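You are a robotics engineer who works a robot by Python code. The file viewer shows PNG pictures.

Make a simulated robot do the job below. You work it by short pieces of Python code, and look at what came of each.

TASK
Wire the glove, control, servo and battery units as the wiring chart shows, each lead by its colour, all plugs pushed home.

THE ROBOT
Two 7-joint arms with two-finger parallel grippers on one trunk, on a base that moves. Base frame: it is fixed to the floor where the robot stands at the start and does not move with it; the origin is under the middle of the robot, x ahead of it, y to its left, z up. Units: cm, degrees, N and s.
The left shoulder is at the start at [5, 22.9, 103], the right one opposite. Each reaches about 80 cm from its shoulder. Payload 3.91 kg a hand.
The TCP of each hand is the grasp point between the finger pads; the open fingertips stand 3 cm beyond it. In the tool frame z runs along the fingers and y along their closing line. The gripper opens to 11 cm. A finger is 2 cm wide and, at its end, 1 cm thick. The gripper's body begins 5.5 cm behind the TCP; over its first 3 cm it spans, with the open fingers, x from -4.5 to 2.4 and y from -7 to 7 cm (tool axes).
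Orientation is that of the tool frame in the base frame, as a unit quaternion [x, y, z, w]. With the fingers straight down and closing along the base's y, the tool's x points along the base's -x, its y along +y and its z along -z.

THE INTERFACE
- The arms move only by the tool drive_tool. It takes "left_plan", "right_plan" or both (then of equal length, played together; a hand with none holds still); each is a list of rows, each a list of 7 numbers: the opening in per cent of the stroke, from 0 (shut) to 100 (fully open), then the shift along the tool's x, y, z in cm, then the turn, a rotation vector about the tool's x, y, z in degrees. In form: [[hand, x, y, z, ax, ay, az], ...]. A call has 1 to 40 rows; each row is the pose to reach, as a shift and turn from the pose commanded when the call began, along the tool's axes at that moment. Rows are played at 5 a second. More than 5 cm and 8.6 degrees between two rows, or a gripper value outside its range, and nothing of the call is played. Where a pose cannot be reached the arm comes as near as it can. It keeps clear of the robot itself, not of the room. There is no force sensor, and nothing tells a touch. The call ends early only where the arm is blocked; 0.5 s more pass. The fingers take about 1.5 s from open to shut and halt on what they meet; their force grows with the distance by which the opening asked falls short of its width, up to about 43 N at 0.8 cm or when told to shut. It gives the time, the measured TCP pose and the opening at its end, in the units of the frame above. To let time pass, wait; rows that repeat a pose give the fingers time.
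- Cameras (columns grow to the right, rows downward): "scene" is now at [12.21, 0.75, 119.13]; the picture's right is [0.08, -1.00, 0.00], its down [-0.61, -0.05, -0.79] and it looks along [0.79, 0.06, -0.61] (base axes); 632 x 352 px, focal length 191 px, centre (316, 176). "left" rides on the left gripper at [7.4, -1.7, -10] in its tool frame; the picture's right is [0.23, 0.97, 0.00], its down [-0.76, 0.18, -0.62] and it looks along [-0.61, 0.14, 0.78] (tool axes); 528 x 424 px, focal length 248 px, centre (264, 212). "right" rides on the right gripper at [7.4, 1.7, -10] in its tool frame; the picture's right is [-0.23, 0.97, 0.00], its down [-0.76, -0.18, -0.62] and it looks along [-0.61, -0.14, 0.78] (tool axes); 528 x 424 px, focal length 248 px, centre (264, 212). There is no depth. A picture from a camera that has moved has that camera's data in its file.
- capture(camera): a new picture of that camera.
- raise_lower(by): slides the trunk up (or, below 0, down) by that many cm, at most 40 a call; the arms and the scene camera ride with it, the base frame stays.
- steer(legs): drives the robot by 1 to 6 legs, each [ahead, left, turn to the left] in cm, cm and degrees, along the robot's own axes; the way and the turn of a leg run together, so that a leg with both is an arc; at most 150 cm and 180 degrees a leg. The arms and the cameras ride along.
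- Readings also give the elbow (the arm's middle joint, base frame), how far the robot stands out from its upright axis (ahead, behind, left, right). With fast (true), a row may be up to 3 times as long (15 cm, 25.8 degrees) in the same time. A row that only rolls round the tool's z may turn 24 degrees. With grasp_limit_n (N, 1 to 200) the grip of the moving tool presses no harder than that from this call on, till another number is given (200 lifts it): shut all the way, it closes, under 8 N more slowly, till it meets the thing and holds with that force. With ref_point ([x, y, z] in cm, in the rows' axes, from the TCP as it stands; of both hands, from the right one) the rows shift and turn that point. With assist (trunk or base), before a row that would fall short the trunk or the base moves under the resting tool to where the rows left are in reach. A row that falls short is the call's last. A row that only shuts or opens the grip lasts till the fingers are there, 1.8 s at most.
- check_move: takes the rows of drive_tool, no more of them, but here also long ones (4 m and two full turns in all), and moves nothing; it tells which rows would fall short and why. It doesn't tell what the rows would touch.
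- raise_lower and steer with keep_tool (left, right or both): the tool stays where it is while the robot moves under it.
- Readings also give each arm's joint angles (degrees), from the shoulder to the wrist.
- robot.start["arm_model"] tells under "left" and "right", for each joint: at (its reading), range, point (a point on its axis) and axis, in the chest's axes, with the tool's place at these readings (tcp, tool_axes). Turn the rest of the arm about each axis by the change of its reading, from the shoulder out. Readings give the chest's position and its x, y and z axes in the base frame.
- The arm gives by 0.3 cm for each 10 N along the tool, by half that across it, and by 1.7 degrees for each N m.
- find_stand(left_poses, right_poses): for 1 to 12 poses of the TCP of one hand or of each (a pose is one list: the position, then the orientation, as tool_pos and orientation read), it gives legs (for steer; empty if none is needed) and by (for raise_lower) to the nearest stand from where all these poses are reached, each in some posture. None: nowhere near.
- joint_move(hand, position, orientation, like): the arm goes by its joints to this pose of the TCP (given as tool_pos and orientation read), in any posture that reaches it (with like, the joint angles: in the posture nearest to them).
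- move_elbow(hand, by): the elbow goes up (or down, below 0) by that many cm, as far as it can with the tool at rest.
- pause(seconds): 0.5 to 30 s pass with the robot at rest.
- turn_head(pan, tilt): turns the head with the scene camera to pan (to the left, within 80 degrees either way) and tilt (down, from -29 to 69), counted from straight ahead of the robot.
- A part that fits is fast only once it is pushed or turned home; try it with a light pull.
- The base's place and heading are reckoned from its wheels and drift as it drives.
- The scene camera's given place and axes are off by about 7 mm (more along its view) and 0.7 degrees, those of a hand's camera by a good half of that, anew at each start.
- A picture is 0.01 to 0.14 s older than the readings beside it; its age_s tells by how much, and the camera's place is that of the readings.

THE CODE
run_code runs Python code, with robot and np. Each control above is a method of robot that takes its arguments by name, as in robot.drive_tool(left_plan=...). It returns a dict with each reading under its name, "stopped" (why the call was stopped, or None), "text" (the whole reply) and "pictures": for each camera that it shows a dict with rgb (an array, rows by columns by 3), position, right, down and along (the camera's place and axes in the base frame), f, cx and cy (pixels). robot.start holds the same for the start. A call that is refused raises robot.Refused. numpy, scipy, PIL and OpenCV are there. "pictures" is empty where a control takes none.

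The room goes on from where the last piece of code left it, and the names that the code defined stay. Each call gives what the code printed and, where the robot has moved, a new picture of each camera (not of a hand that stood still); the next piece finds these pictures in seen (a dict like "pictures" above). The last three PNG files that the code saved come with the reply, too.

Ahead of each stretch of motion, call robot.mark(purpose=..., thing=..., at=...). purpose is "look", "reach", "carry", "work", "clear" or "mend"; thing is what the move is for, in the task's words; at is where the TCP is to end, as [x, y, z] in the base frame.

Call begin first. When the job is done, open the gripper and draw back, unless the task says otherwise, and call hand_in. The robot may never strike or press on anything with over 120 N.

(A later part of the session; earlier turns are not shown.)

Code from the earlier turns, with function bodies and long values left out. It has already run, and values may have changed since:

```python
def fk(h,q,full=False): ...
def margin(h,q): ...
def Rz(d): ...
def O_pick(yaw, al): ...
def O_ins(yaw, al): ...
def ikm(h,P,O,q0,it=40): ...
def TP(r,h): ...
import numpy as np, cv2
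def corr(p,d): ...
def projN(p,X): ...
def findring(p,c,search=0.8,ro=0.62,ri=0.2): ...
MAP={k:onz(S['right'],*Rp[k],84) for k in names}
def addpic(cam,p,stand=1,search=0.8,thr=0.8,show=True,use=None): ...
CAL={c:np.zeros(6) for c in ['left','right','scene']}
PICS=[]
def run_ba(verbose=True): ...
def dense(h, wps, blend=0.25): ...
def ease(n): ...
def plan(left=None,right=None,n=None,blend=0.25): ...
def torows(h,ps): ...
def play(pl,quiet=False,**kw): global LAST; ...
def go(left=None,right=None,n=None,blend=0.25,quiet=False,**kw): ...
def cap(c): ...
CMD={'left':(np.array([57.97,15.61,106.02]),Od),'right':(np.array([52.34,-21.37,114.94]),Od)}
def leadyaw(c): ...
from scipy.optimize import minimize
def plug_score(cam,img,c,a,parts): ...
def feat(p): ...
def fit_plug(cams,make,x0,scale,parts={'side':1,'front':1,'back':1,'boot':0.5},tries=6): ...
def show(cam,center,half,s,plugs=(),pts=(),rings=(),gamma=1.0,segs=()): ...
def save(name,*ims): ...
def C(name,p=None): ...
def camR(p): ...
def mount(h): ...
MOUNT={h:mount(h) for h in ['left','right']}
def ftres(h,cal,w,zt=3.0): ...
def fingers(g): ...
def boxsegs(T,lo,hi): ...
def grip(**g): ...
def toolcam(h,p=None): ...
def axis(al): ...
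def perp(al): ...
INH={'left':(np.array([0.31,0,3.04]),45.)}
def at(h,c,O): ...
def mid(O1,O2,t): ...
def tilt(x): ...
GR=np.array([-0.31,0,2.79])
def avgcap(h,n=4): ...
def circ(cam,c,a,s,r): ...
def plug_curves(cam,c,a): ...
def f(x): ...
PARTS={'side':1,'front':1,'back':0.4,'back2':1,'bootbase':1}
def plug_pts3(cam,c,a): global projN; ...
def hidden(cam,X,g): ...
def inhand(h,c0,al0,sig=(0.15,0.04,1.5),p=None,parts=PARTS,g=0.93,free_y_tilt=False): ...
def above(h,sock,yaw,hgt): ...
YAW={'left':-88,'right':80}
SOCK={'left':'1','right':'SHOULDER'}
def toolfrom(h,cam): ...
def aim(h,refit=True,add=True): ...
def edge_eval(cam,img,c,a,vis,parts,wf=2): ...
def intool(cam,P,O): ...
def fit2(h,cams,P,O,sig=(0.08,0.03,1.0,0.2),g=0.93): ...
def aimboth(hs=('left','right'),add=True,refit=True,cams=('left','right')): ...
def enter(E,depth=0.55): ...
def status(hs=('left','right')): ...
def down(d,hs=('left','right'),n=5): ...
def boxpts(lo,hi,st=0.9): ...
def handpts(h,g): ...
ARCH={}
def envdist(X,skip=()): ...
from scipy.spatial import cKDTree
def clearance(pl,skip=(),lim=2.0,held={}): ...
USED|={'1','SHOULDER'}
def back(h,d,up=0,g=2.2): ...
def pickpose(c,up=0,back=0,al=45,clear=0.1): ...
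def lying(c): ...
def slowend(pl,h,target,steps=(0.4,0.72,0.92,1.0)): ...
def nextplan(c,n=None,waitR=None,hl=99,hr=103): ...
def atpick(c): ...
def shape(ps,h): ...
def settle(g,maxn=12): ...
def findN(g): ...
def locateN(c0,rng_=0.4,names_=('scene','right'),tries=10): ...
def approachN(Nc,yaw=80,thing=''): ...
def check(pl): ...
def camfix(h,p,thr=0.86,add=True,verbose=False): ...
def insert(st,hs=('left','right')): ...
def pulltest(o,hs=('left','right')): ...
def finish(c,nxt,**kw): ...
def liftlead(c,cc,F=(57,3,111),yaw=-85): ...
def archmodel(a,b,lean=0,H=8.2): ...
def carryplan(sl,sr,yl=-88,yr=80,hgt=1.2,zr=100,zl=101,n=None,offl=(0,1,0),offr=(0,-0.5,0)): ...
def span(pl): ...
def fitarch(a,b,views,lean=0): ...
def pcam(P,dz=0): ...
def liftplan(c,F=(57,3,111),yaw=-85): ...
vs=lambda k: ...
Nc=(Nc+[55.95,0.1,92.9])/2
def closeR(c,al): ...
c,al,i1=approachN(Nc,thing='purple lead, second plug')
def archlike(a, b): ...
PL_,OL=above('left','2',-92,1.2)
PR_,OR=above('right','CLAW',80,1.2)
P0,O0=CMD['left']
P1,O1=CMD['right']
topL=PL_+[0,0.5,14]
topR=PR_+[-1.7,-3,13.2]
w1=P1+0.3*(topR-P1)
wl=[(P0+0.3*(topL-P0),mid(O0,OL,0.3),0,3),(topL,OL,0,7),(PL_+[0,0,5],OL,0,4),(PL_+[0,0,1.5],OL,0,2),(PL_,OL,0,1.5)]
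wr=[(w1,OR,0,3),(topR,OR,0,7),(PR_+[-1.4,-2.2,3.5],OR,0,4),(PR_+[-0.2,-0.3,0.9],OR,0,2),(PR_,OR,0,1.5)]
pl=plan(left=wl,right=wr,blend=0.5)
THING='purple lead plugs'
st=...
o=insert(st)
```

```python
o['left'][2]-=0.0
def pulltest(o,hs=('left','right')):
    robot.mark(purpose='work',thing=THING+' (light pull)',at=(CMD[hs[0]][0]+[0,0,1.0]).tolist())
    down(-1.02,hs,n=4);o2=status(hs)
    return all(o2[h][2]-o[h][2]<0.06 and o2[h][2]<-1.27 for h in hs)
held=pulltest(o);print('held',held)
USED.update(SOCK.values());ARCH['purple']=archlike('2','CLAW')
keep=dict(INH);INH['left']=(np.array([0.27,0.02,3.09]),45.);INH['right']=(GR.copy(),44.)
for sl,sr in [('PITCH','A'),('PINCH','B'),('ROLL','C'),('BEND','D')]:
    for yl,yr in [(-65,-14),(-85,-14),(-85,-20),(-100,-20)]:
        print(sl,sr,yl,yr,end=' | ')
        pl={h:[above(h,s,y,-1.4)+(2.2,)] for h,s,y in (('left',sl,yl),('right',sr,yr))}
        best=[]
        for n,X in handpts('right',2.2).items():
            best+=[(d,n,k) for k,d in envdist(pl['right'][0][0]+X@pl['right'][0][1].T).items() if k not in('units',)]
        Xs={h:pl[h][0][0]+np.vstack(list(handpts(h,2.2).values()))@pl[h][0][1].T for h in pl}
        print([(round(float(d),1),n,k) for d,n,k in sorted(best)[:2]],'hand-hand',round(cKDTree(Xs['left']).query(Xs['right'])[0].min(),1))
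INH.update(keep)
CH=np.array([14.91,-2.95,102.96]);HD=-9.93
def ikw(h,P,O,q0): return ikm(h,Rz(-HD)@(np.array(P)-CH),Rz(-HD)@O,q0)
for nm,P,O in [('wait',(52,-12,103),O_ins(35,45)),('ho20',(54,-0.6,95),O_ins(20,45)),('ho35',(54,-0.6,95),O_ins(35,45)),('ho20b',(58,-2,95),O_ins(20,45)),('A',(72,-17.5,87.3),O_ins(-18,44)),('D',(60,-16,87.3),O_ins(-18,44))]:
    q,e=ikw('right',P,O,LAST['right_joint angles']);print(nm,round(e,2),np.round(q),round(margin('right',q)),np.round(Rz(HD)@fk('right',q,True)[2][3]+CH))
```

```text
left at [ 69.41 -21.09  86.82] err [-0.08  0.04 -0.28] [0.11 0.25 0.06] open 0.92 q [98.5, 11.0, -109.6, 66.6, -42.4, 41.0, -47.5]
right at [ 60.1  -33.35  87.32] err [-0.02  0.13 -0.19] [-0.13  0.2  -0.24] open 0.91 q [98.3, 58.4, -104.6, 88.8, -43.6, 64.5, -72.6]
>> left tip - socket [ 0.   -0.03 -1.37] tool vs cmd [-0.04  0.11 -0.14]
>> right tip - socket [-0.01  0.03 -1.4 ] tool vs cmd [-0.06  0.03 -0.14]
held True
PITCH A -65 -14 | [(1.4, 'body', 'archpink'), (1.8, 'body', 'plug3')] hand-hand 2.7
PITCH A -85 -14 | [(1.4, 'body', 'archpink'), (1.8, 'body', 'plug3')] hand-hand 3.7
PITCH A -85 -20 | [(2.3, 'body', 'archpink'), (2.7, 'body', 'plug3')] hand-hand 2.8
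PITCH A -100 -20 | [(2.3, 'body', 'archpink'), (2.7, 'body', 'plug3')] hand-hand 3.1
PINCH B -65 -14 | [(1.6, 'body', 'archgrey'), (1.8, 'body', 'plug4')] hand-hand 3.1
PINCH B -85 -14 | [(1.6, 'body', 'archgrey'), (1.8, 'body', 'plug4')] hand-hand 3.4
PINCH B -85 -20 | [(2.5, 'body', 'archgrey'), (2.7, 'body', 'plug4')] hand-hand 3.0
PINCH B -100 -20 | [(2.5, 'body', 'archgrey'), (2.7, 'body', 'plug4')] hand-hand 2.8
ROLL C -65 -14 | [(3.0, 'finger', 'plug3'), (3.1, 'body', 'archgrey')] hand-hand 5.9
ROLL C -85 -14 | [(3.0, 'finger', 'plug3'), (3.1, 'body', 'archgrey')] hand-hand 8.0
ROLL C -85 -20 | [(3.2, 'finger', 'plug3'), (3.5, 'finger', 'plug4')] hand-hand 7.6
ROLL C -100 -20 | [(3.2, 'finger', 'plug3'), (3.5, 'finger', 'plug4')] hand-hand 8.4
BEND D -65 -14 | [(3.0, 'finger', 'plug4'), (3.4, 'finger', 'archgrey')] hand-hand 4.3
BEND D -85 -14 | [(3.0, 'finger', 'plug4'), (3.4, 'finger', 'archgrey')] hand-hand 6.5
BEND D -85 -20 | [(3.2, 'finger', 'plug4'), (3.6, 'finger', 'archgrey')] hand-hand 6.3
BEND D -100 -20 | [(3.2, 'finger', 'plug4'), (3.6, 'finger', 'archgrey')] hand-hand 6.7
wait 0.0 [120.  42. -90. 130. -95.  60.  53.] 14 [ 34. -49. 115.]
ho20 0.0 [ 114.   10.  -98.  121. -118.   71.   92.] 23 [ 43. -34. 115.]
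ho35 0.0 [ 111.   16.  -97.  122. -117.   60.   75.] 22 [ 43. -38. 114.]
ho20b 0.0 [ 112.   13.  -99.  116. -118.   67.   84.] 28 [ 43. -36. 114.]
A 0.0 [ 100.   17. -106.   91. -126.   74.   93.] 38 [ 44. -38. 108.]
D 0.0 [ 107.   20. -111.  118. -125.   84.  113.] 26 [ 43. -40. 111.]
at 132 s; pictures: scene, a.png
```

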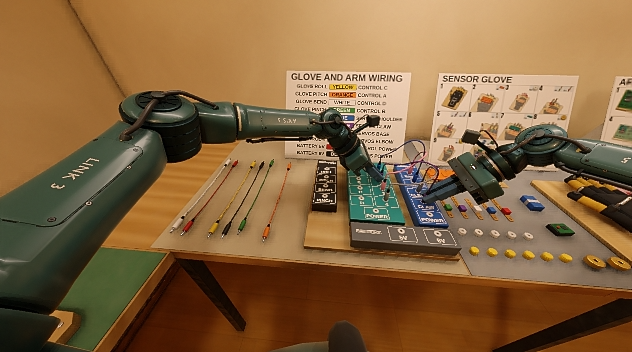

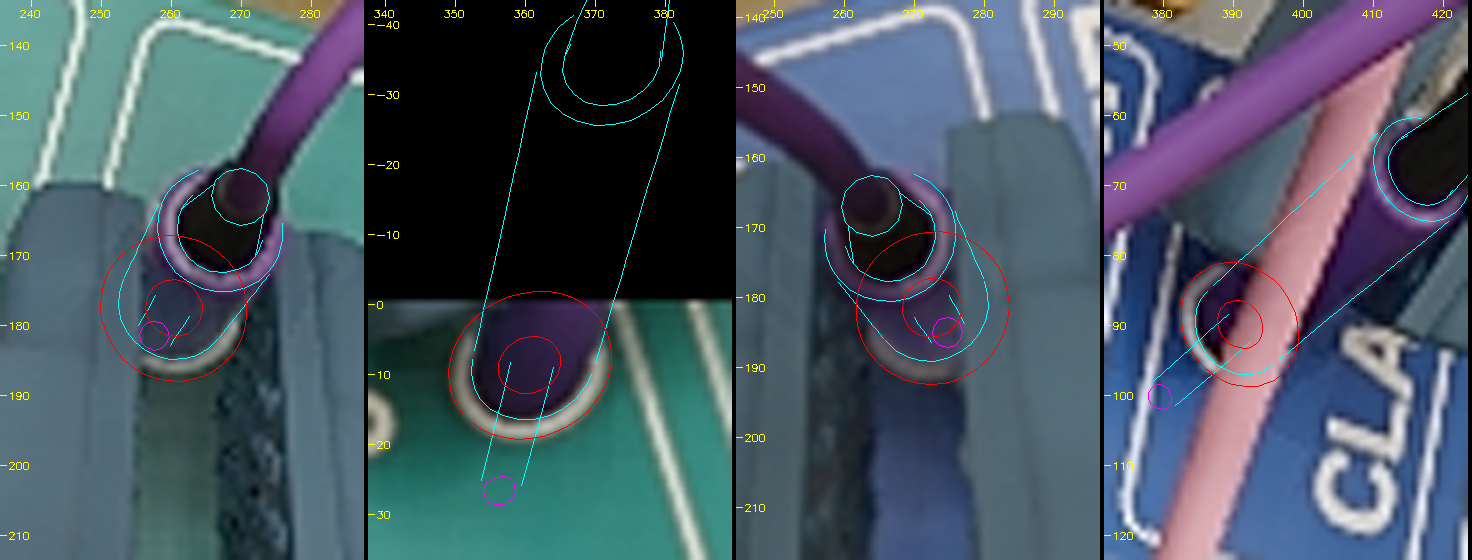

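```python
WAITR=(np.array([55,-10,103.]),O_ins(28,45),3.0)
m=corr(MOUNT['right'],CAL['right']);print('N in right cam',projN(m,WAITR[1].T@(np.array([61,0,94])-WAITR[0])))
def nextplan(c,n=None,waitR=None,hl=99,hr=103,rvia=None):
    Pp,Op=pickpose(c);b=back('left',5);Om=mid(b[1],Op,0.55);wR=waitR or WAITR
    wl=[b+(2,),((b[0]+Pp)/2*[1,1,0]+[-2,1,hl],Om,2.2),(Pp+[-2,0.3,6],Op,2.2),(Pp+[-0.3,0,1.3],Op,2.2,2.2),(Pp,Op,2.2,1.8)]
    b=back('right',5);wr=[b+(2,),(b[0]*[1,1,0]+[-1,0,hr] if rvia is None else np.array(rvia,float),mid(b[1],wR[1],0.2),2.6),wR]
    return plan(left=wl,right=wr,n=n,blend=0.5),Pp
def finish(c,nxt,**kw):
    USED.update(SOCK.values());ARCH[c]=archlike(SOCK['left'],SOCK['right'])
    robot.mark(purpose='clear',thing=c+' lead',at=back('left',5)[0].tolist())
    grip(left=2.2,right=2.2)
    pl,Pp=nextplan(nxt,**kw);clearance(pl)
    if check(pl):
        robot.mark(purpose='reach',thing=nxt+' lead',at=Pp.tolist());play(pl);return atpick(nxt)
lying('orange')
cc=finish('purple','orange')
```

```text
N in right cam [201.53 121.89]
orange far plug off by [-0.07  0.13] 0.75
left open 2.17 None
right open 2.2 None
left 24 rows; finger-table 0.1@23, finger-plug2 0.5@0, finger-units 1.1@0, finger-archpurple 1.1@0, finger-plug1 1.3@0, finger-plug3 1.4@0, finger-archpink 1.9@0, finger-archblue 1.9@0
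right 24 rows; finger-plugCLAW 0.5@0, finger-archpurple 0.9@1, finger-units 1.2@0, finger-plugELBOW 1.3@0, finger-archgrey 1.6@0
hand-hand 9.5@0
every row is in reach
left at [79.51  3.99 82.82] err [-0.09  0.02  0.12] [-0.11 -0.   -0.03] open 2.17 q [105.6, 31.7, -125.1, 92.7, -128.8, 48.8, -91.9]
right at [ 54.87  -9.85 103.02] err [-0.13  0.15  0.02] [-0.33 -0.07  0.06] open 2.96 q [138.4, 29.9, -110.5, 124.5, -93.3, 46.8, 65.1]
left perp,y,tilt,ytilt [-0.    0.11  0.02  0.15] score 0.69 c [0.28 0.11 3.02] al 45.0
expected [0.28 0.   3.02]
at 138 s; pictures: scene, right, left, a.png
```

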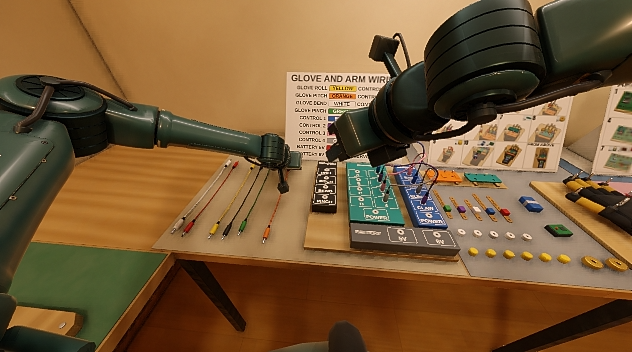

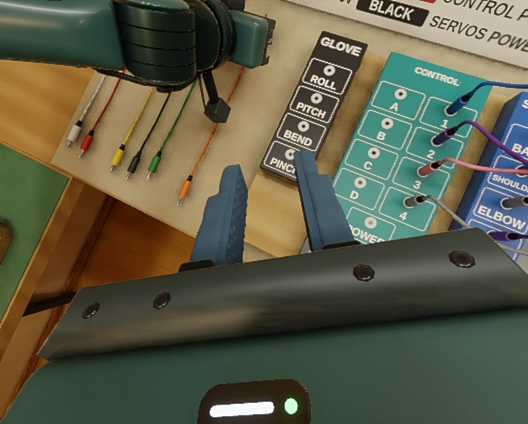

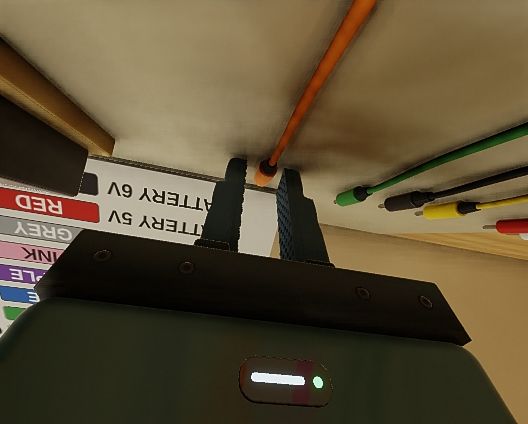

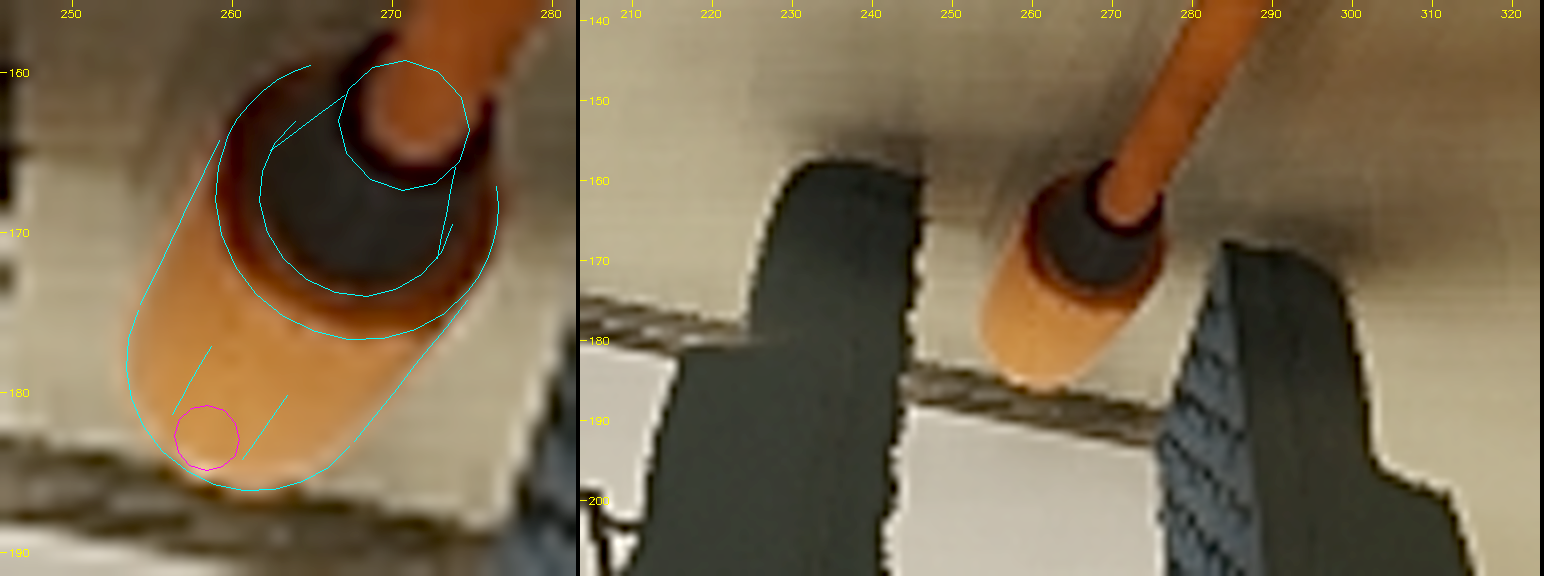

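```python
def addlying(cs_):
    p=avgcap('left',2);cam=C('left',p);PL=dict(cam='left',p=p,stand=1,obs={});plugs=[]
    for c in cs_:
        a=Rz(leadyaw(c))[:,0];c0=MAP['F'+c];uv=projN(cam,c0)
        if not 15<uv[0]<515: continue
        x,s=fit_plug([cam],lambda x:(c0+x[0]*cam['right']+x[1]*cam['down'],a),[0,0],[0.25,0.15],parts={'side':1,'front':1,'back':0.5,'back2':0.5},tries=4)
        cw=c0+x[0]*cam['right']+x[1]*cam['down'];plugs.append((cw,a));print(c,x,round(s,2))
        if s>0.5: PL['obs']['F'+c]=(projN(cam,cw),0.9)
    PICS.append(PL);save('b.png',show(cam,(370,190),(160,45),4,plugs,gamma=0.7))
addlying(['orange','green','black','yellow','red'])
old={k:v.copy() for k,v in MAP.items()};oldC={k:v.copy() for k,v in CAL.items()}
run_ba();print({k:(MAP[k]-old[k]).round(2).tolist() for k in MAP if k[0]=='F' or k in('A','D','ROLL','6V')})
```

```text
orange [-0.01  0.16] 0.62
green [-0.06  0.12] 0.67
black [-0.07  0.12] 0.71
yellow [-0.14  0.11] 0.6
left [ 0.16 -0.05 -0.58 -0.14 -0.05  0.07] +- [0.02 0.02 0.03 0.07 0.06 0.06]
right [-0.36  0.    0.35 -0.49  0.32  0.02] +- [0.02 0.02 0.03 0.07 0.07 0.06]
scene [ 0.22  0.24  0.72  0.05 -0.15 -0.26] +- [0.17 0.19 0.12 0.24 0.2  0.13]
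z [83.89 80.38] [0.04 0.05] odo [ 0.05 -0.09  0.02] xy sd [0.03 0.03]
right 12 rms 0.04 [ 0.07 -0.1  -0.1   0.05  0.01 -0.05]
left 9 rms 0.08 [ 0.01  0.05  0.02 -0.02  0.02  0.04]
right 9 rms 0.05 [ 0.07  0.05 -0.05  0.02 -0.    0.01]
left 8 rms 0.04 [-0.02  0.04 -0.06 -0.    0.01 -0.03]
right 8 rms 0.13 [-0.03  0.07  0.   -0.07 -0.01  0.05]
left 4 rms 0.04 [ 0.01  0.04 -0.05 -0.01  0.02  0.01]
right 2 rms 0.03 [ 0.01 -0.06 -0.02  0.02  0.    0.01]
left 4 rms 0.1 [ 0.01 -0.11 -0.09  0.02  0.02  0.02]
{'6V': [0.01, -0.0, 0.0], 'D': [0.01, -0.01, 0.0], 'A': [-0.0, -0.01, 0.0], 'ROLL': [0.01, -0.01, 0.0], 'Fwhite': [0.02, 0.0, 0.01], 'Fred': [0.02, 0.0, 0.01], 'Fpurple': [0.02, -0.0, 0.01], 'Fyellow': [0.01, -0.02, 0.01], 'Fblack': [0.02, 0.01, 0.01], 'Fgreen': [0.01, -0.0, 0.01], 'Fpink': [0.01, -0.0, 0.01], 'Forange': [0.03, 0.0, 0.01], 'Fgrey': [0.0, -0.01, 0.01], 'Fblue': [0.0, -0.01, 0.01]}
at 138 s; pictures: b.png
```

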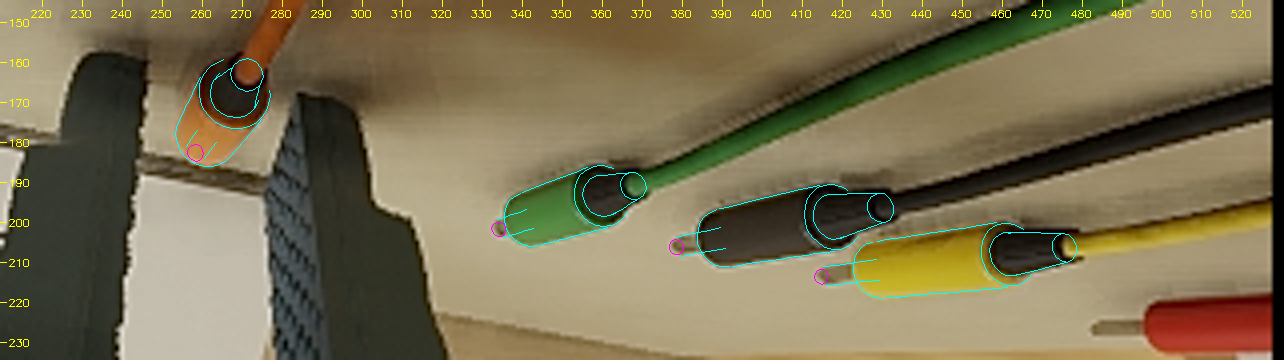

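```python
liftlead('orange',cc,F=(61,4,112),yaw=-68)
robot.pause(seconds=4)
```

```text
left open 0.97 None
left 31 rows; finger-table 0.1@0, plug-table 0.5@0, plug-chart 1.9@0
hand-hand 8.0@10
every row is in reach
left at [ 60.19   6.19 113.92] err [ 0.05 -0.   -0.1 ] [-0.22  0.18  0.07] open 0.97 q [136.8, 59.5, -100.5, 106.5, -52.4, 66.7, -6.9]
at 150 s; pictures: scene, left
```

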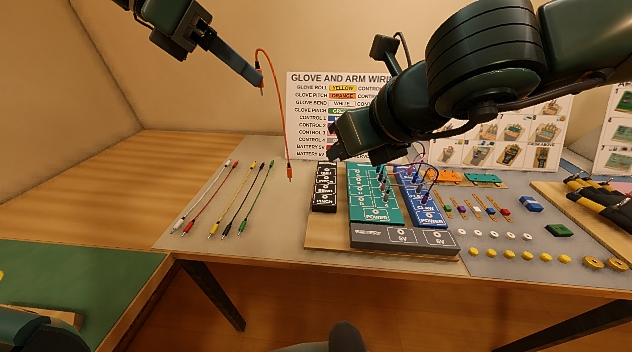

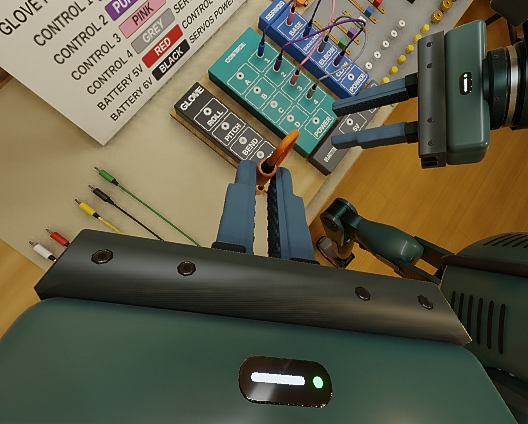

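```python
g=np.array([61,0.8,93.9]);settle(g,20);findN(g);Nc,Nt=locateN(g,[0.8,0.8,0.2],tries=14)
```

```text
motion [15. 13. 23. 14. 11.  8. 10. 22.  3.  5.]
N [60.21  0.72 94.11] tilt [-1.75  0.28] score 0.77
at 150 s; pictures: b.png, a.png
```

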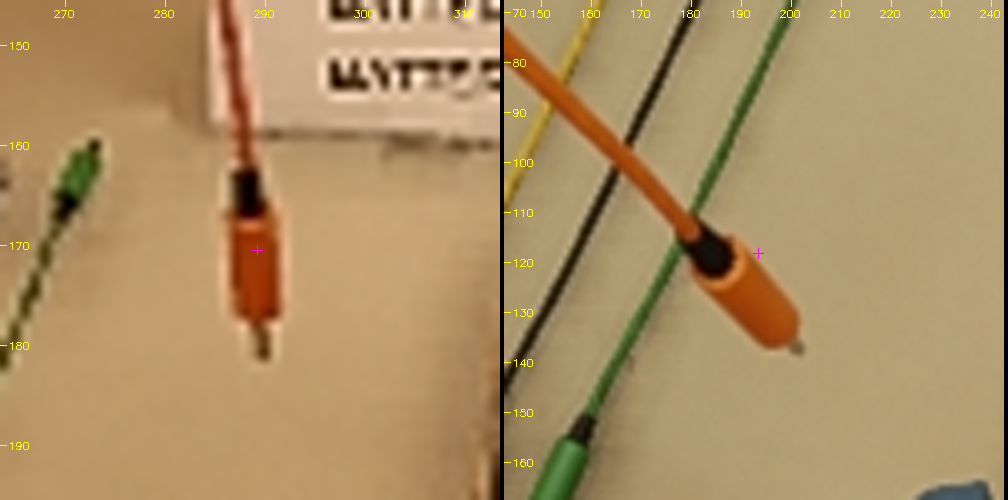

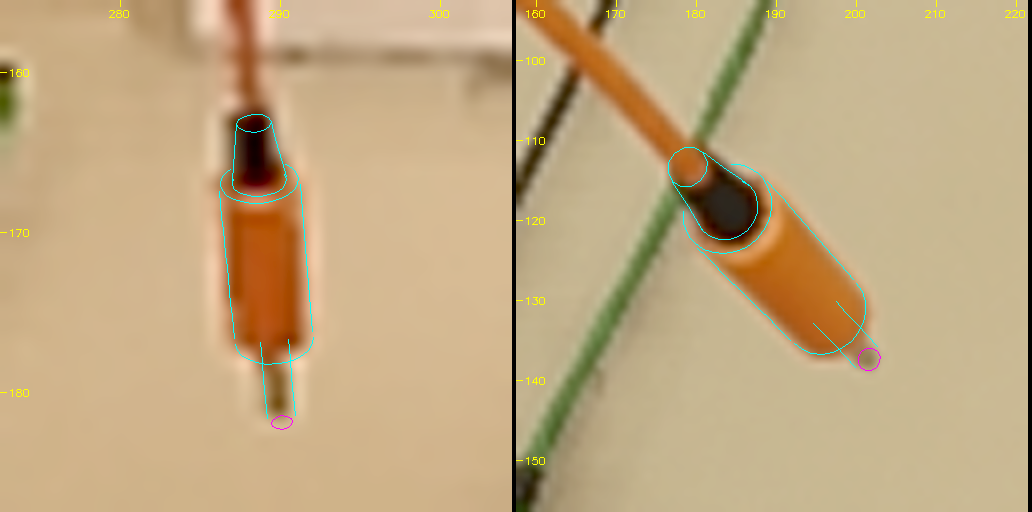

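```python
def approachN(Nc,yaw=80,thing='',al0=44.):
    INH['right']=(GR.copy(),45.);OR=O_ins(yaw,45);d=Rz(yaw)[:,0]
    wr=[(at('right',Nc-4*d+[0,0,1.5],OR),OR,3.0),(at('right',Nc,OR),OR,3.0,2.5)]
    pl=plan(right=wr,n=9,blend=0.5);clearance(pl);assert check(pl)
    robot.mark(purpose='reach',thing=thing,at=wr[-1][0].tolist());play(pl)
    c,al,im=inhand('right',GR,al0,sig=(0.25,0.25,1.2),g=3,free_y_tilt=True);return c,al,im
def closeR(c,al):
    grip(right=0);c=c*[1,0,1]
    c,al,im=inhand('right',c,al,sig=(0.15,0.03,1.0));INH['right']=(c,al);return im
c,al,i1=approachN(Nc,yaw=20,thing='orange lead, second plug',al0=46)
if np.linalg.norm(c-GR)<0.5: i2=closeR(c,al);save('a.png',i1,i2)
else: save('a.png',i1)
def carry2(sl,sr,yl,yr,hl=1.2,hr=1.2,zr=97,zl=100,offl=(0,1,0),offr=(-1,0.8,0)):
    SOCK.update(left=sl,right=sr);YAW.update(left=yl,right=yr);W={}
    for h,z,off,hg in (('left',zl,offl,hl),('right',zr,offr,hr)):
        P,O=above(h,SOCK[h],YAW[h],hg);P0,O0=CMD[h];dz=z-(P+O@INH[h][0])[2];top=P+[0,0,dz]+np.array(off)
        w1=P0+0.35*(top-P0)
        if h=='right': w1[2]=top[2]
        W[h]=[(w1,mid(O0,O,0.35),0,2.5),(top,O,0,4.5),(P+[0,0,2],O,0,3.2),(P,O,0,1.5)]
    return plan(left=W['left'],right=W['right'],blend=0.5)
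pl=carry2('PITCH','A',-78,-15,zr=96,zl=99);clearance(pl,held=['left','right'],lim=3);span(pl);check(pl)
```

```text
right 9 rows; 
hand-hand 4.4@8
every row is in reach
right at [58.52  0.11 96.32] err [-0.04 -0.01  0.01] [ 0.08  0.27 -0.13] open 2.96 q [131.6, 3.6, -112.9, 111.1, -106.4, 49.4, 91.3]
right perp,y,tilt,ytilt [ 0.14 -0.02  0.03 -1.28] score 0.81 c [-0.21 -0.02  2.89] al 46.0
right open 0.91 None
right perp,y,tilt,ytilt [-0.02 -0.01  0.05  0.14] score 0.76 c [-0.23 -0.01  2.88] al 46.1
left 14 rows; plug-units 1.2@13
right 14 rows; plug-units 1.2@13, body-archpink 2.7@13
hand-hand 1.8@5
plug distance [17. 16. 14. 12. 11. 11. 10. 10. 10. 10. 10. 10. 10. 10.]
every row is in reach
at 153 s; pictures: scene, right, a.png
```

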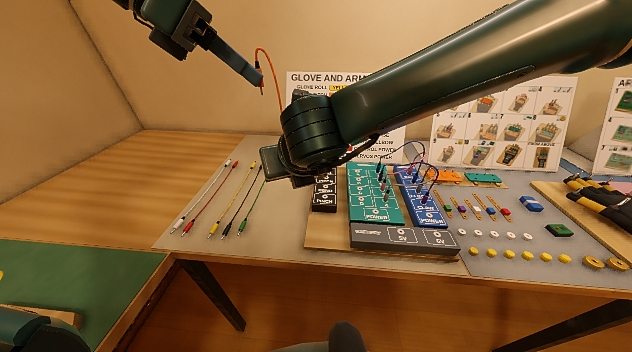

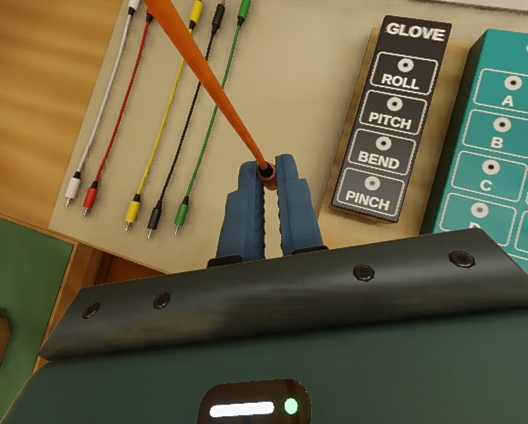

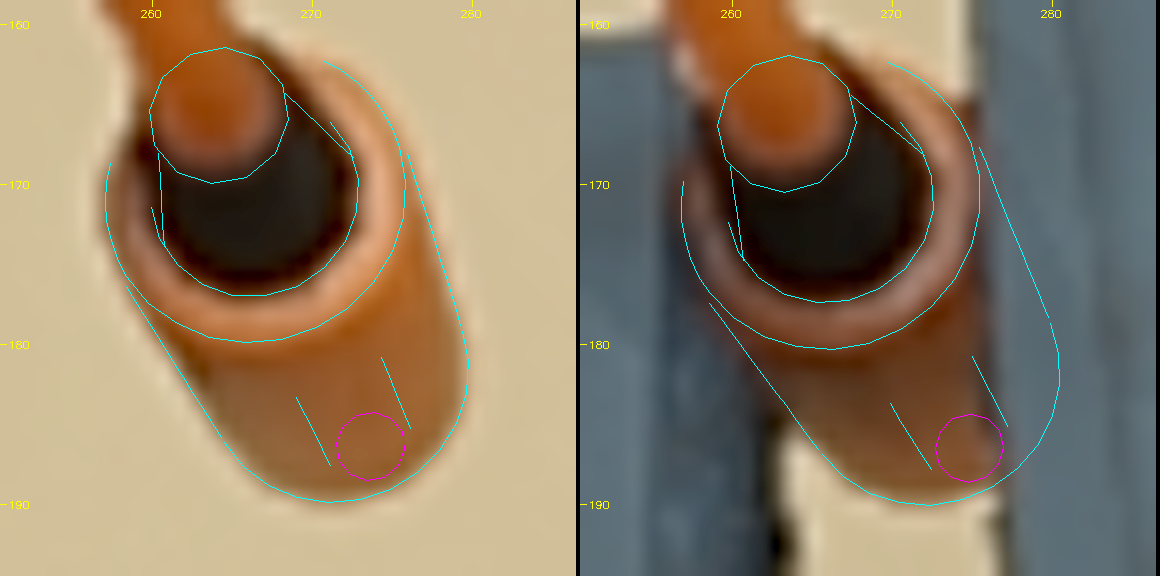

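```python
def carry3(sl,sr,yl,yr,zr=96,rel1=(2.5,9,12),rel2=(1,2,3),offr=(-1,0.8,0),hl=1.2,hr=1.2,finl=(0,0,0)):
    SOCK.update(left=sl,right=sr);YAW.update(left=yl,right=yr)
    PR_,OR=above('right',sr,yr,hr);PL_,OL=above('left',sl,yl,hl);PL_=PL_+np.array(finl);P0,O0=CMD['left'];P1,O1=CMD['right']
    cR=PR_+OR@INH['right'][0];cL=PL_+OL@INH['left'][0];c1=P1+O1@INH['right'][0]
    top=np.r_[cR[:2]+np.array(offr[:2]),zr];w1=c1+0.45*(top-c1);w1[2]=zr;Ow=mid(O1,OR,0.6);Ol=mid(O0,OL,0.5)
    wr=[(at('right',w1,Ow),Ow,0,3.5),(at('right',top,OR),OR,0,4),(PR_+[0,0,2],OR,0,2.8),(PR_,OR,0,1.5)]
    wl=[(at('left',w1+rel1,Ol),Ol,0,3.5),(at('left',np.r_[cL[:2],zr]+rel2,OL),OL,0,4),(PL_+[0,0,2],OL,0,2.8),(PL_,OL,0,1.5)]
    return plan(left=wl,right=wr,blend=0.5)
def hh(pl):
    out=[]
    for a,b in zip(pl['left'],pl['right']):
        X={}
        for h,(P,O,g) in (('left',a),('right',b)):
            X[h]=P+np.vstack(list(handpts(h,1).values())+[INH[h][0]+np.outer(np.linspace(-2,2.7,8),axis(INH[h][1]))])@O.T
        out.append(cKDTree(X['left']).query(X['right'])[0].min())
    print('hand gaps',np.round(out,1));return min(out)
pl=carry3('PITCH','A',-80,-15);clearance(pl,held=['left','right'],lim=3);span(pl);THING='orange lead plugs'
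if hh(pl)>2.8 and check(pl):
    robot.mark(purpose='carry',thing='orange lead',at=pl['left'][-1][0].tolist())
    r=play(pl);st=aimboth()
```

```text
left 14 rows; plug-units 1.2@13
right 14 rows; plug-units 1.2@13, body-archpink 2.7@13
hand-hand 3.6@13
plug distance [18. 17. 16. 15. 14. 13. 12. 11. 11. 11. 10. 10. 10. 10.]
hand gaps [4.7 5.7 6.9 7.1 6.2 4.9 4.1 4.3 4.3 4.1 3.9 3.7 3.6 3.6]
every row is in reach
left at [70.57 -5.92 89.78] err [-0.12 -0.06 -0.02] [ 0.02 -0.01  0.36] open 0.97 q [103.3, 38.2, -108.2, 90.3, -56.8, 39.3, -32.6]
right at [ 72.07 -17.2   90.05] err [-0.05  0.18  0.11] [-0.06 -0.11  0.12] open 0.95 q [119.0, 10.2, -126.4, 93.4, -113.2, 57.4, 99.9]
left rings ['5V', 'A', 'PINCH', 'ROLL'] max px 0.21 d [-0.07 -0.04 -0.04  0.04  0.02  0.15]
right rings ['ROLL'] max px 0.07 d [-0.05  0.04 -0.02 -0.03 -0.05 -0.01]
left fit2 perp,y,tilt,ray [ 0.04  0.03  0.37 -0.24] scores [np.float64(0.8), np.float64(0.14)] c [0.38 0.02 2.92] al 45.4
>> left tip - socket [-0.02  0.1   1.47] axis [-0.09  0.31] tool vs cmd [-0.03  0.06  0.04]
right fit2 perp,y,tilt,ray [0.   0.01 0.14 0.03] scores [np.float64(0.78), np.float64(0.97)] c [-0.24 -0.    2.91] al 46.2
>> right tip - socket [-0.12  0.12  1.32] axis [-0.01  0.07] tool vs cmd [-0.14  0.12  0.14]
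at 156 s; pictures: scene, right, left, a.png
```

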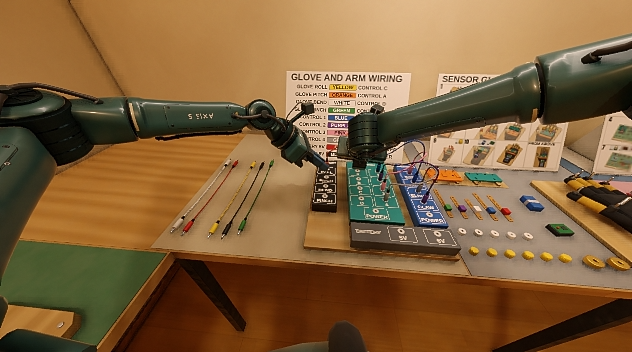

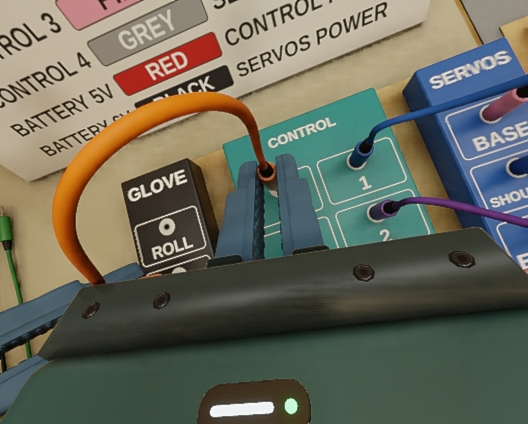

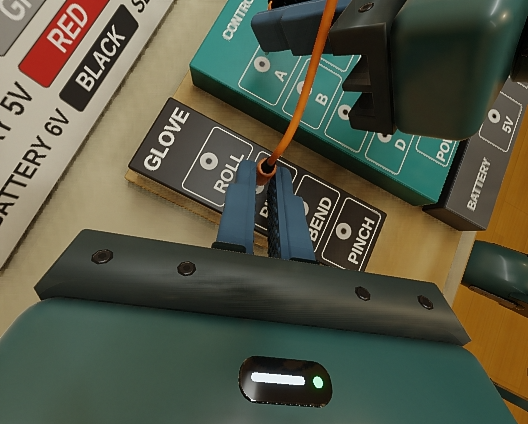

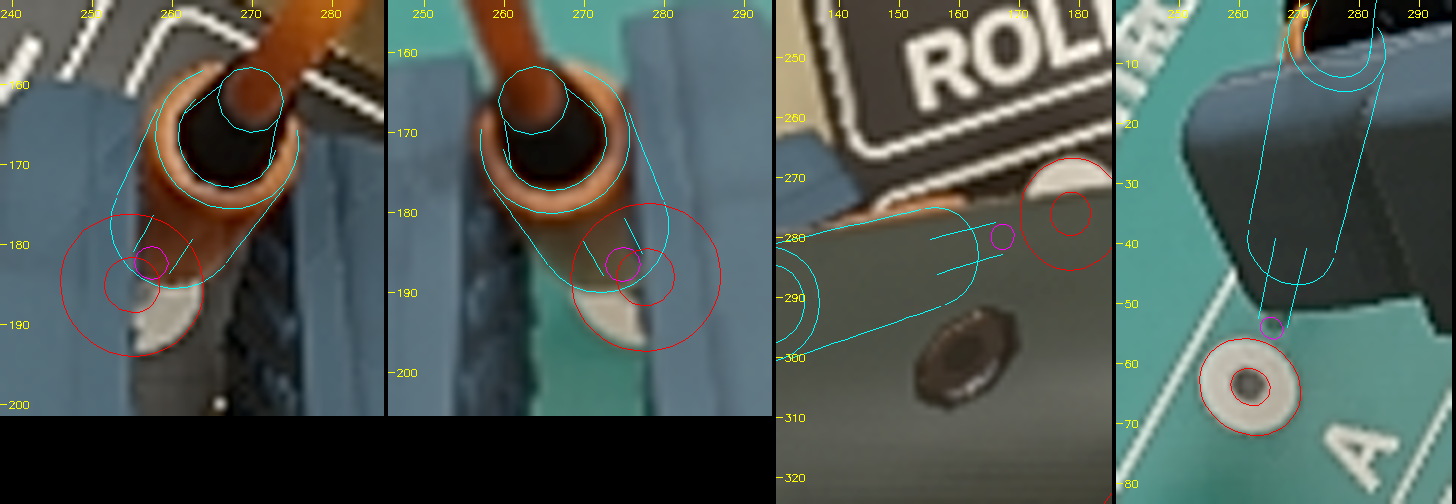

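```python
def fit2(h,cams,P,O,sig=(0.08,0.03,1.0,0.2),g=0.93):
    c0,al0=INH[h];tcs=[intool(c,P,O) for c in cams];imgs=[feat(c) for c in tcs]
    rayd=c0-tcs[0]['position'];rayd/=np.linalg.norm(rayd);sg=np.array(sig)
    vis=[];wts=[1]
    for i,tc in enumerate(tcs):
        H,Wd=tc['rgb'].shape[:2];v=[];nv=nt=0
        for k,X in plug_pts3(tc,c0,axis(al0)):
            uv=projN(tc,X);m=~hidden(tc,X,g)&(uv[:,0]>3)&(uv[:,1]>3)&(uv[:,0]<Wd-3)&(uv[:,1]<H-3)
            if i:
                rail=283-(uv[:,0]-80)*0.1355 if h=='left' else 229+(uv[:,0]-82)*0.1445
                m&=uv[:,1]<rail-4
            v.append(m)
            if k in('front','back2','bootbase'): nv+=m.sum()
        vis.append(v)
        if i: wts.append(0.6 if nv>=7 else 0)
    if sum(wts)==1: sg[3]=0.05
    mk=lambda x:(c0+x[0]*perp(al0)+[0,x[1],0]+x[3]*rayd,axis(al0+x[2]))
    f=lambda y:-sum(w*edge_eval(tc,im,*mk(y*sg),v,PARTS) for w,tc,im,v in zip(wts,tcs,imgs,vis) if w)+0.008*(y@y)
    rg=np.random.default_rng(1);cand=sorted([np.zeros(4)]+[rg.normal(0,1,4)*[.5,.5,.5,1] for _ in range(100)],key=f)[:3]
    b=min((minimize(f,y,method='Nelder-Mead',options=dict(xatol=0.01,fatol=1e-4,initial_simplex=np.vstack([y,y+0.3*np.eye(4)]))) for y in cand),key=lambda s:s.fun)
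    x=b.x*sg;c,a=mk(x);print(h,'fit2 perp,y,tilt,ray',x,'w',wts,'scores',[round(float(edge_eval(tc,im,c,a,v,PARTS)),2) for tc,im,v in zip(tcs,imgs,vis)],'c',c,'al',round(al0+x[2],1))
    return c,al0+x[2]
INH['left']=(np.array([0.27,0.02,3.07]),45.);st=aimboth(add=False)
```

```text
left fit2 perp,y,tilt,ray [ 0.03  0.01  0.09 -0.02] w [1, 0] scores [0.79, 0.0] c [0.3  0.03 3.08] al 45.1
>> left tip - socket [-0.02  0.03  1.3 ] axis [-0.05  0.04] tool vs cmd [-0.03  0.06  0.04]
right fit2 perp,y,tilt,ray [-0.01  0.   -0.03 -0.  ] w [1, 0] scores [0.79, 0.96] c [-0.24  0.    2.9 ] al 46.2
>> right tip - socket [-0.13  0.12  1.32] axis [0.02 0.07] tool vs cmd [-0.14  0.12  0.14]
at 156 s; pictures: a.png
```

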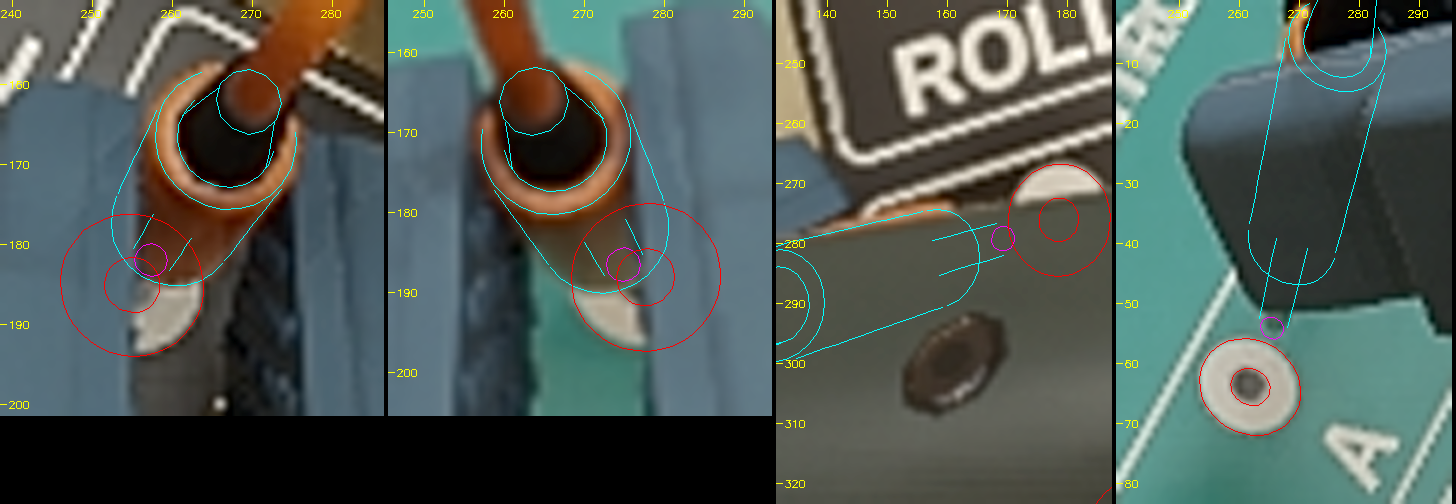

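```python
o=insert(st)
```

```text
left at [70.65 -5.89 88.11] err [-0.06 -0.    0.16] [-0.26 -0.02  0.19] open 0.97 q [101.2, 38.2, -108.5, 90.2, -57.5, 37.6, -33.5]
right at [ 72.25 -17.39  88.19] err [0.01 0.1  0.12] [ 0.09 -0.6   0.22] open 0.95 q [116.8, 10.0, -127.3, 93.4, -116.5, 56.8, 102.3]
>> left tip - socket [-0.03 -0.04 -0.44] tool vs cmd [-0.04  0.03  0.14]
>> right tip - socket [ 0.06  0.03 -0.51] tool vs cmd [-0.11  0.14  0.17]
left at [70.59 -5.88 87.08] err [-0.12  0.01  0.85] [-0.68 -0.28  0.28] open 0.97 q [99.3, 38.2, -108.5, 89.9, -57.9, 36.1, -34.7]
right at [ 72.19 -17.37  87.35] err [-0.05  0.12  1.  ] [-0.04 -1.15  0.05] open 0.95 q [113.2, 11.1, -125.3, 93.3, -120.8, 58.8, 103.1]
>> left tip - socket [-0.01 -0.04 -1.49] tool vs cmd [-0.06  0.06  0.79]
>> right tip - socket [ 0.06 -0.   -1.42] tool vs cmd [-0.17  0.12  0.95]
at 159 s; pictures: scene, right, left, a.png
```

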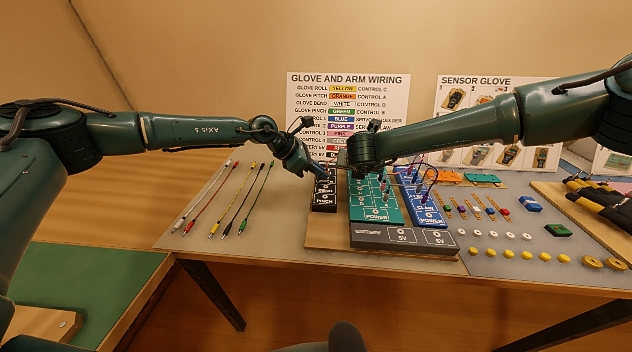

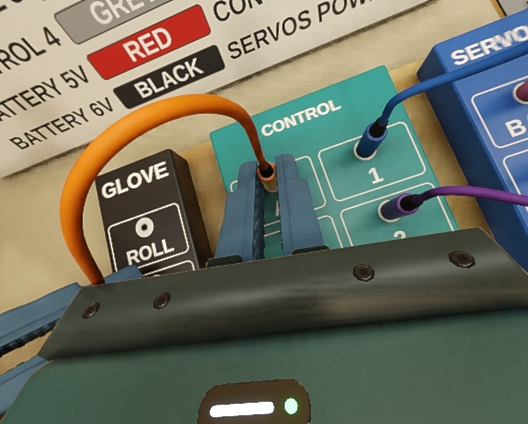

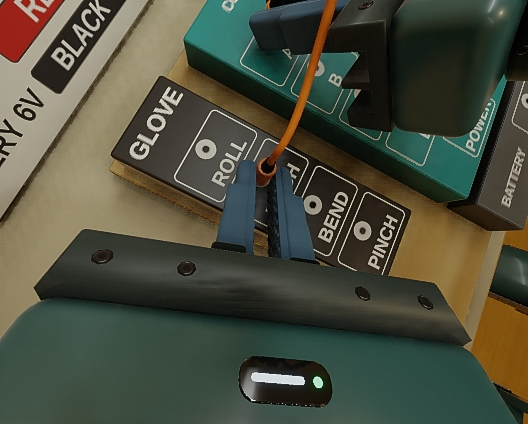

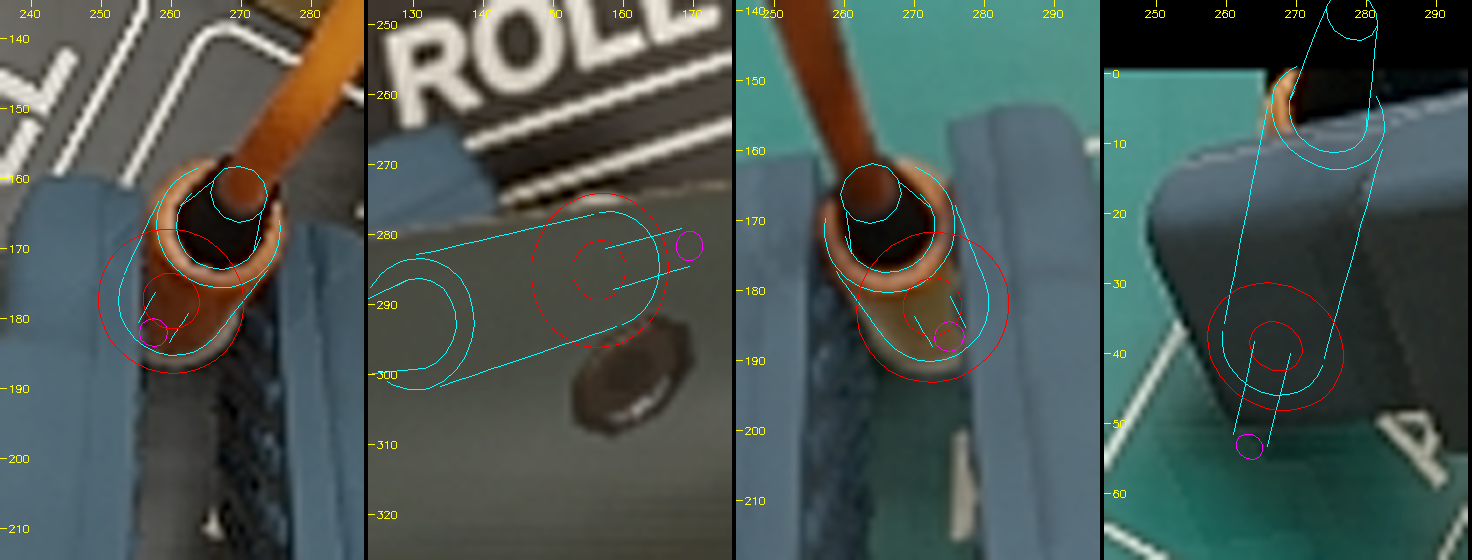

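```python
lying('green')
def pulltest(o,hs=('left','right')):
    robot.mark(purpose='work',thing=THING+' (light pull)',at=(CMD[hs[0]][0]+[0,0,1.0]).tolist())
    down(-1.02,hs,n=4);o2=status(hs)
    return all(o2[h][2]-o[h][2]<0.12 and o2[h][2]<-1.27 for h in hs)
if pulltest(o): cc=finish('orange','green',rvia=(62,-15,100))
```

```text
green far plug off by [-0.03  0.08] 0.75
left at [70.61 -5.92 87.11] err [-0.1  -0.03 -0.14] [0.09 0.07 0.33] open 0.97 q [100.0, 38.1, -108.7, 90.1, -58.2, 36.7, -33.7]
right at [ 72.24 -17.44  87.24] err [-0.    0.05 -0.13] [ 0.08 -0.24  0.07] open 0.95 q [113.6, 11.2, -124.8, 93.2, -119.2, 58.9, 101.7]
>> left tip - socket [-0.02 -0.04 -1.5 ] tool vs cmd [-0.03  0.02 -0.21]
>> right tip - socket [ 0.02 -0.01 -1.4 ] tool vs cmd [-0.12  0.1  -0.01]
left open 2.14 None
right open 2.27 None
left 25 rows; finger-table 0.1@24, finger-plugPITCH 0.5@0, finger-archorange 1.1@0, finger-units 1.3@0
right 25 rows; finger-plugA 0.5@0, finger-archorange 0.9@1, finger-units 1.0@0, body-archorange 1.1@0, body-archpink 1.7@0
hand-hand 3.6@0
every row is in reach
left at [81.91 10.16 82.84] err [ 0.05 -0.16  0.13] [-0.12 -0.11  0.13] open 2.14 q [104.6, 40.2, -124.4, 90.8, -128.1, 43.9, -100.6]
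right at [ 54.9   -9.85 103.  ] err [-0.1   0.15  0.  ] [-0.14 -0.13  0.24] open 3.03 q [133.5, 31.6, -105.7, 124.7, -95.5, 51.0, 64.7]
left perp,y,tilt,ytilt [ 0.04  0.13 -0.05 -0.05] score 0.62 c [0.31 0.13 3.05] al 45.0
expected [ 0.28 -0.    3.02]
at 166 s; pictures: scene, right, left, a.png
```

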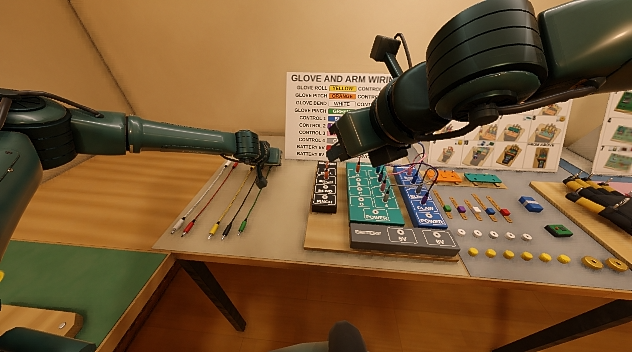

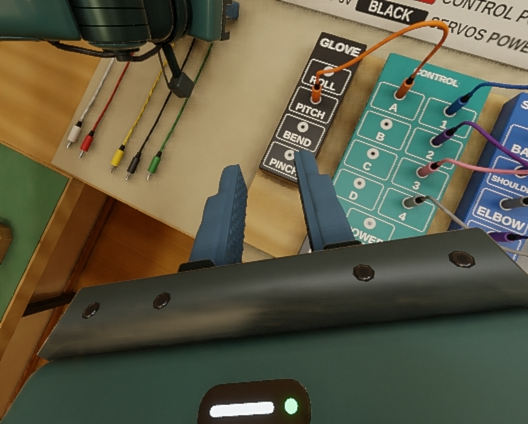

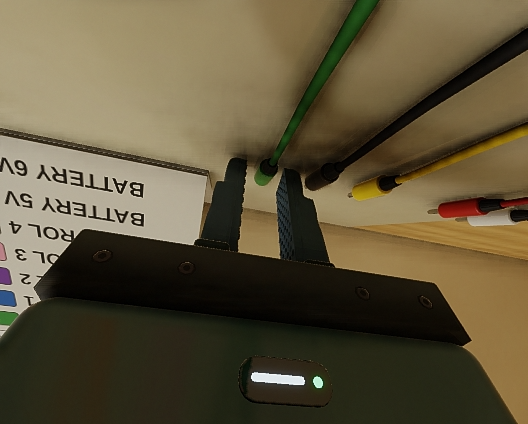

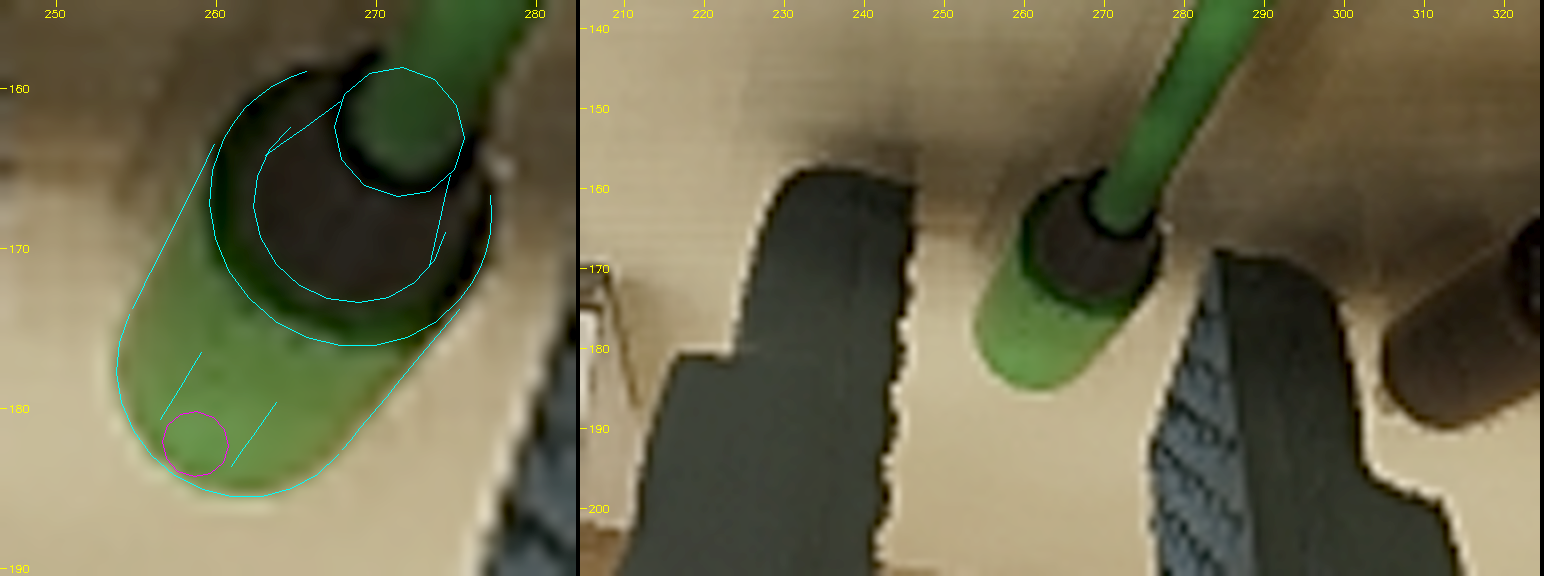

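```python
addlying(['green','black','yellow','red'])
liftlead('green',cc,F=(61,4,112),yaw=-68)
robot.pause(seconds=3)
```

```text
green [ 0.02 -0.  ] 0.6
black [-0.  0.] 0.53
yellow [-0.04 -0.01] 0.58
red [0.07 0.02] 0.75
left open 0.96 None
left 31 rows; finger-table 0.1@0, plug-table 0.5@0
hand-hand 13.7@30
every row is in reach
left at [ 60.06   6.17 114.01] err [-0.06 -0.06 -0.01] [-0.12 -0.13  0.1 ] open 0.96 q [139.9, 59.2, -104.4, 106.6, -50.9, 65.5, -8.0]
at 177 s; pictures: scene, left, b.png
```

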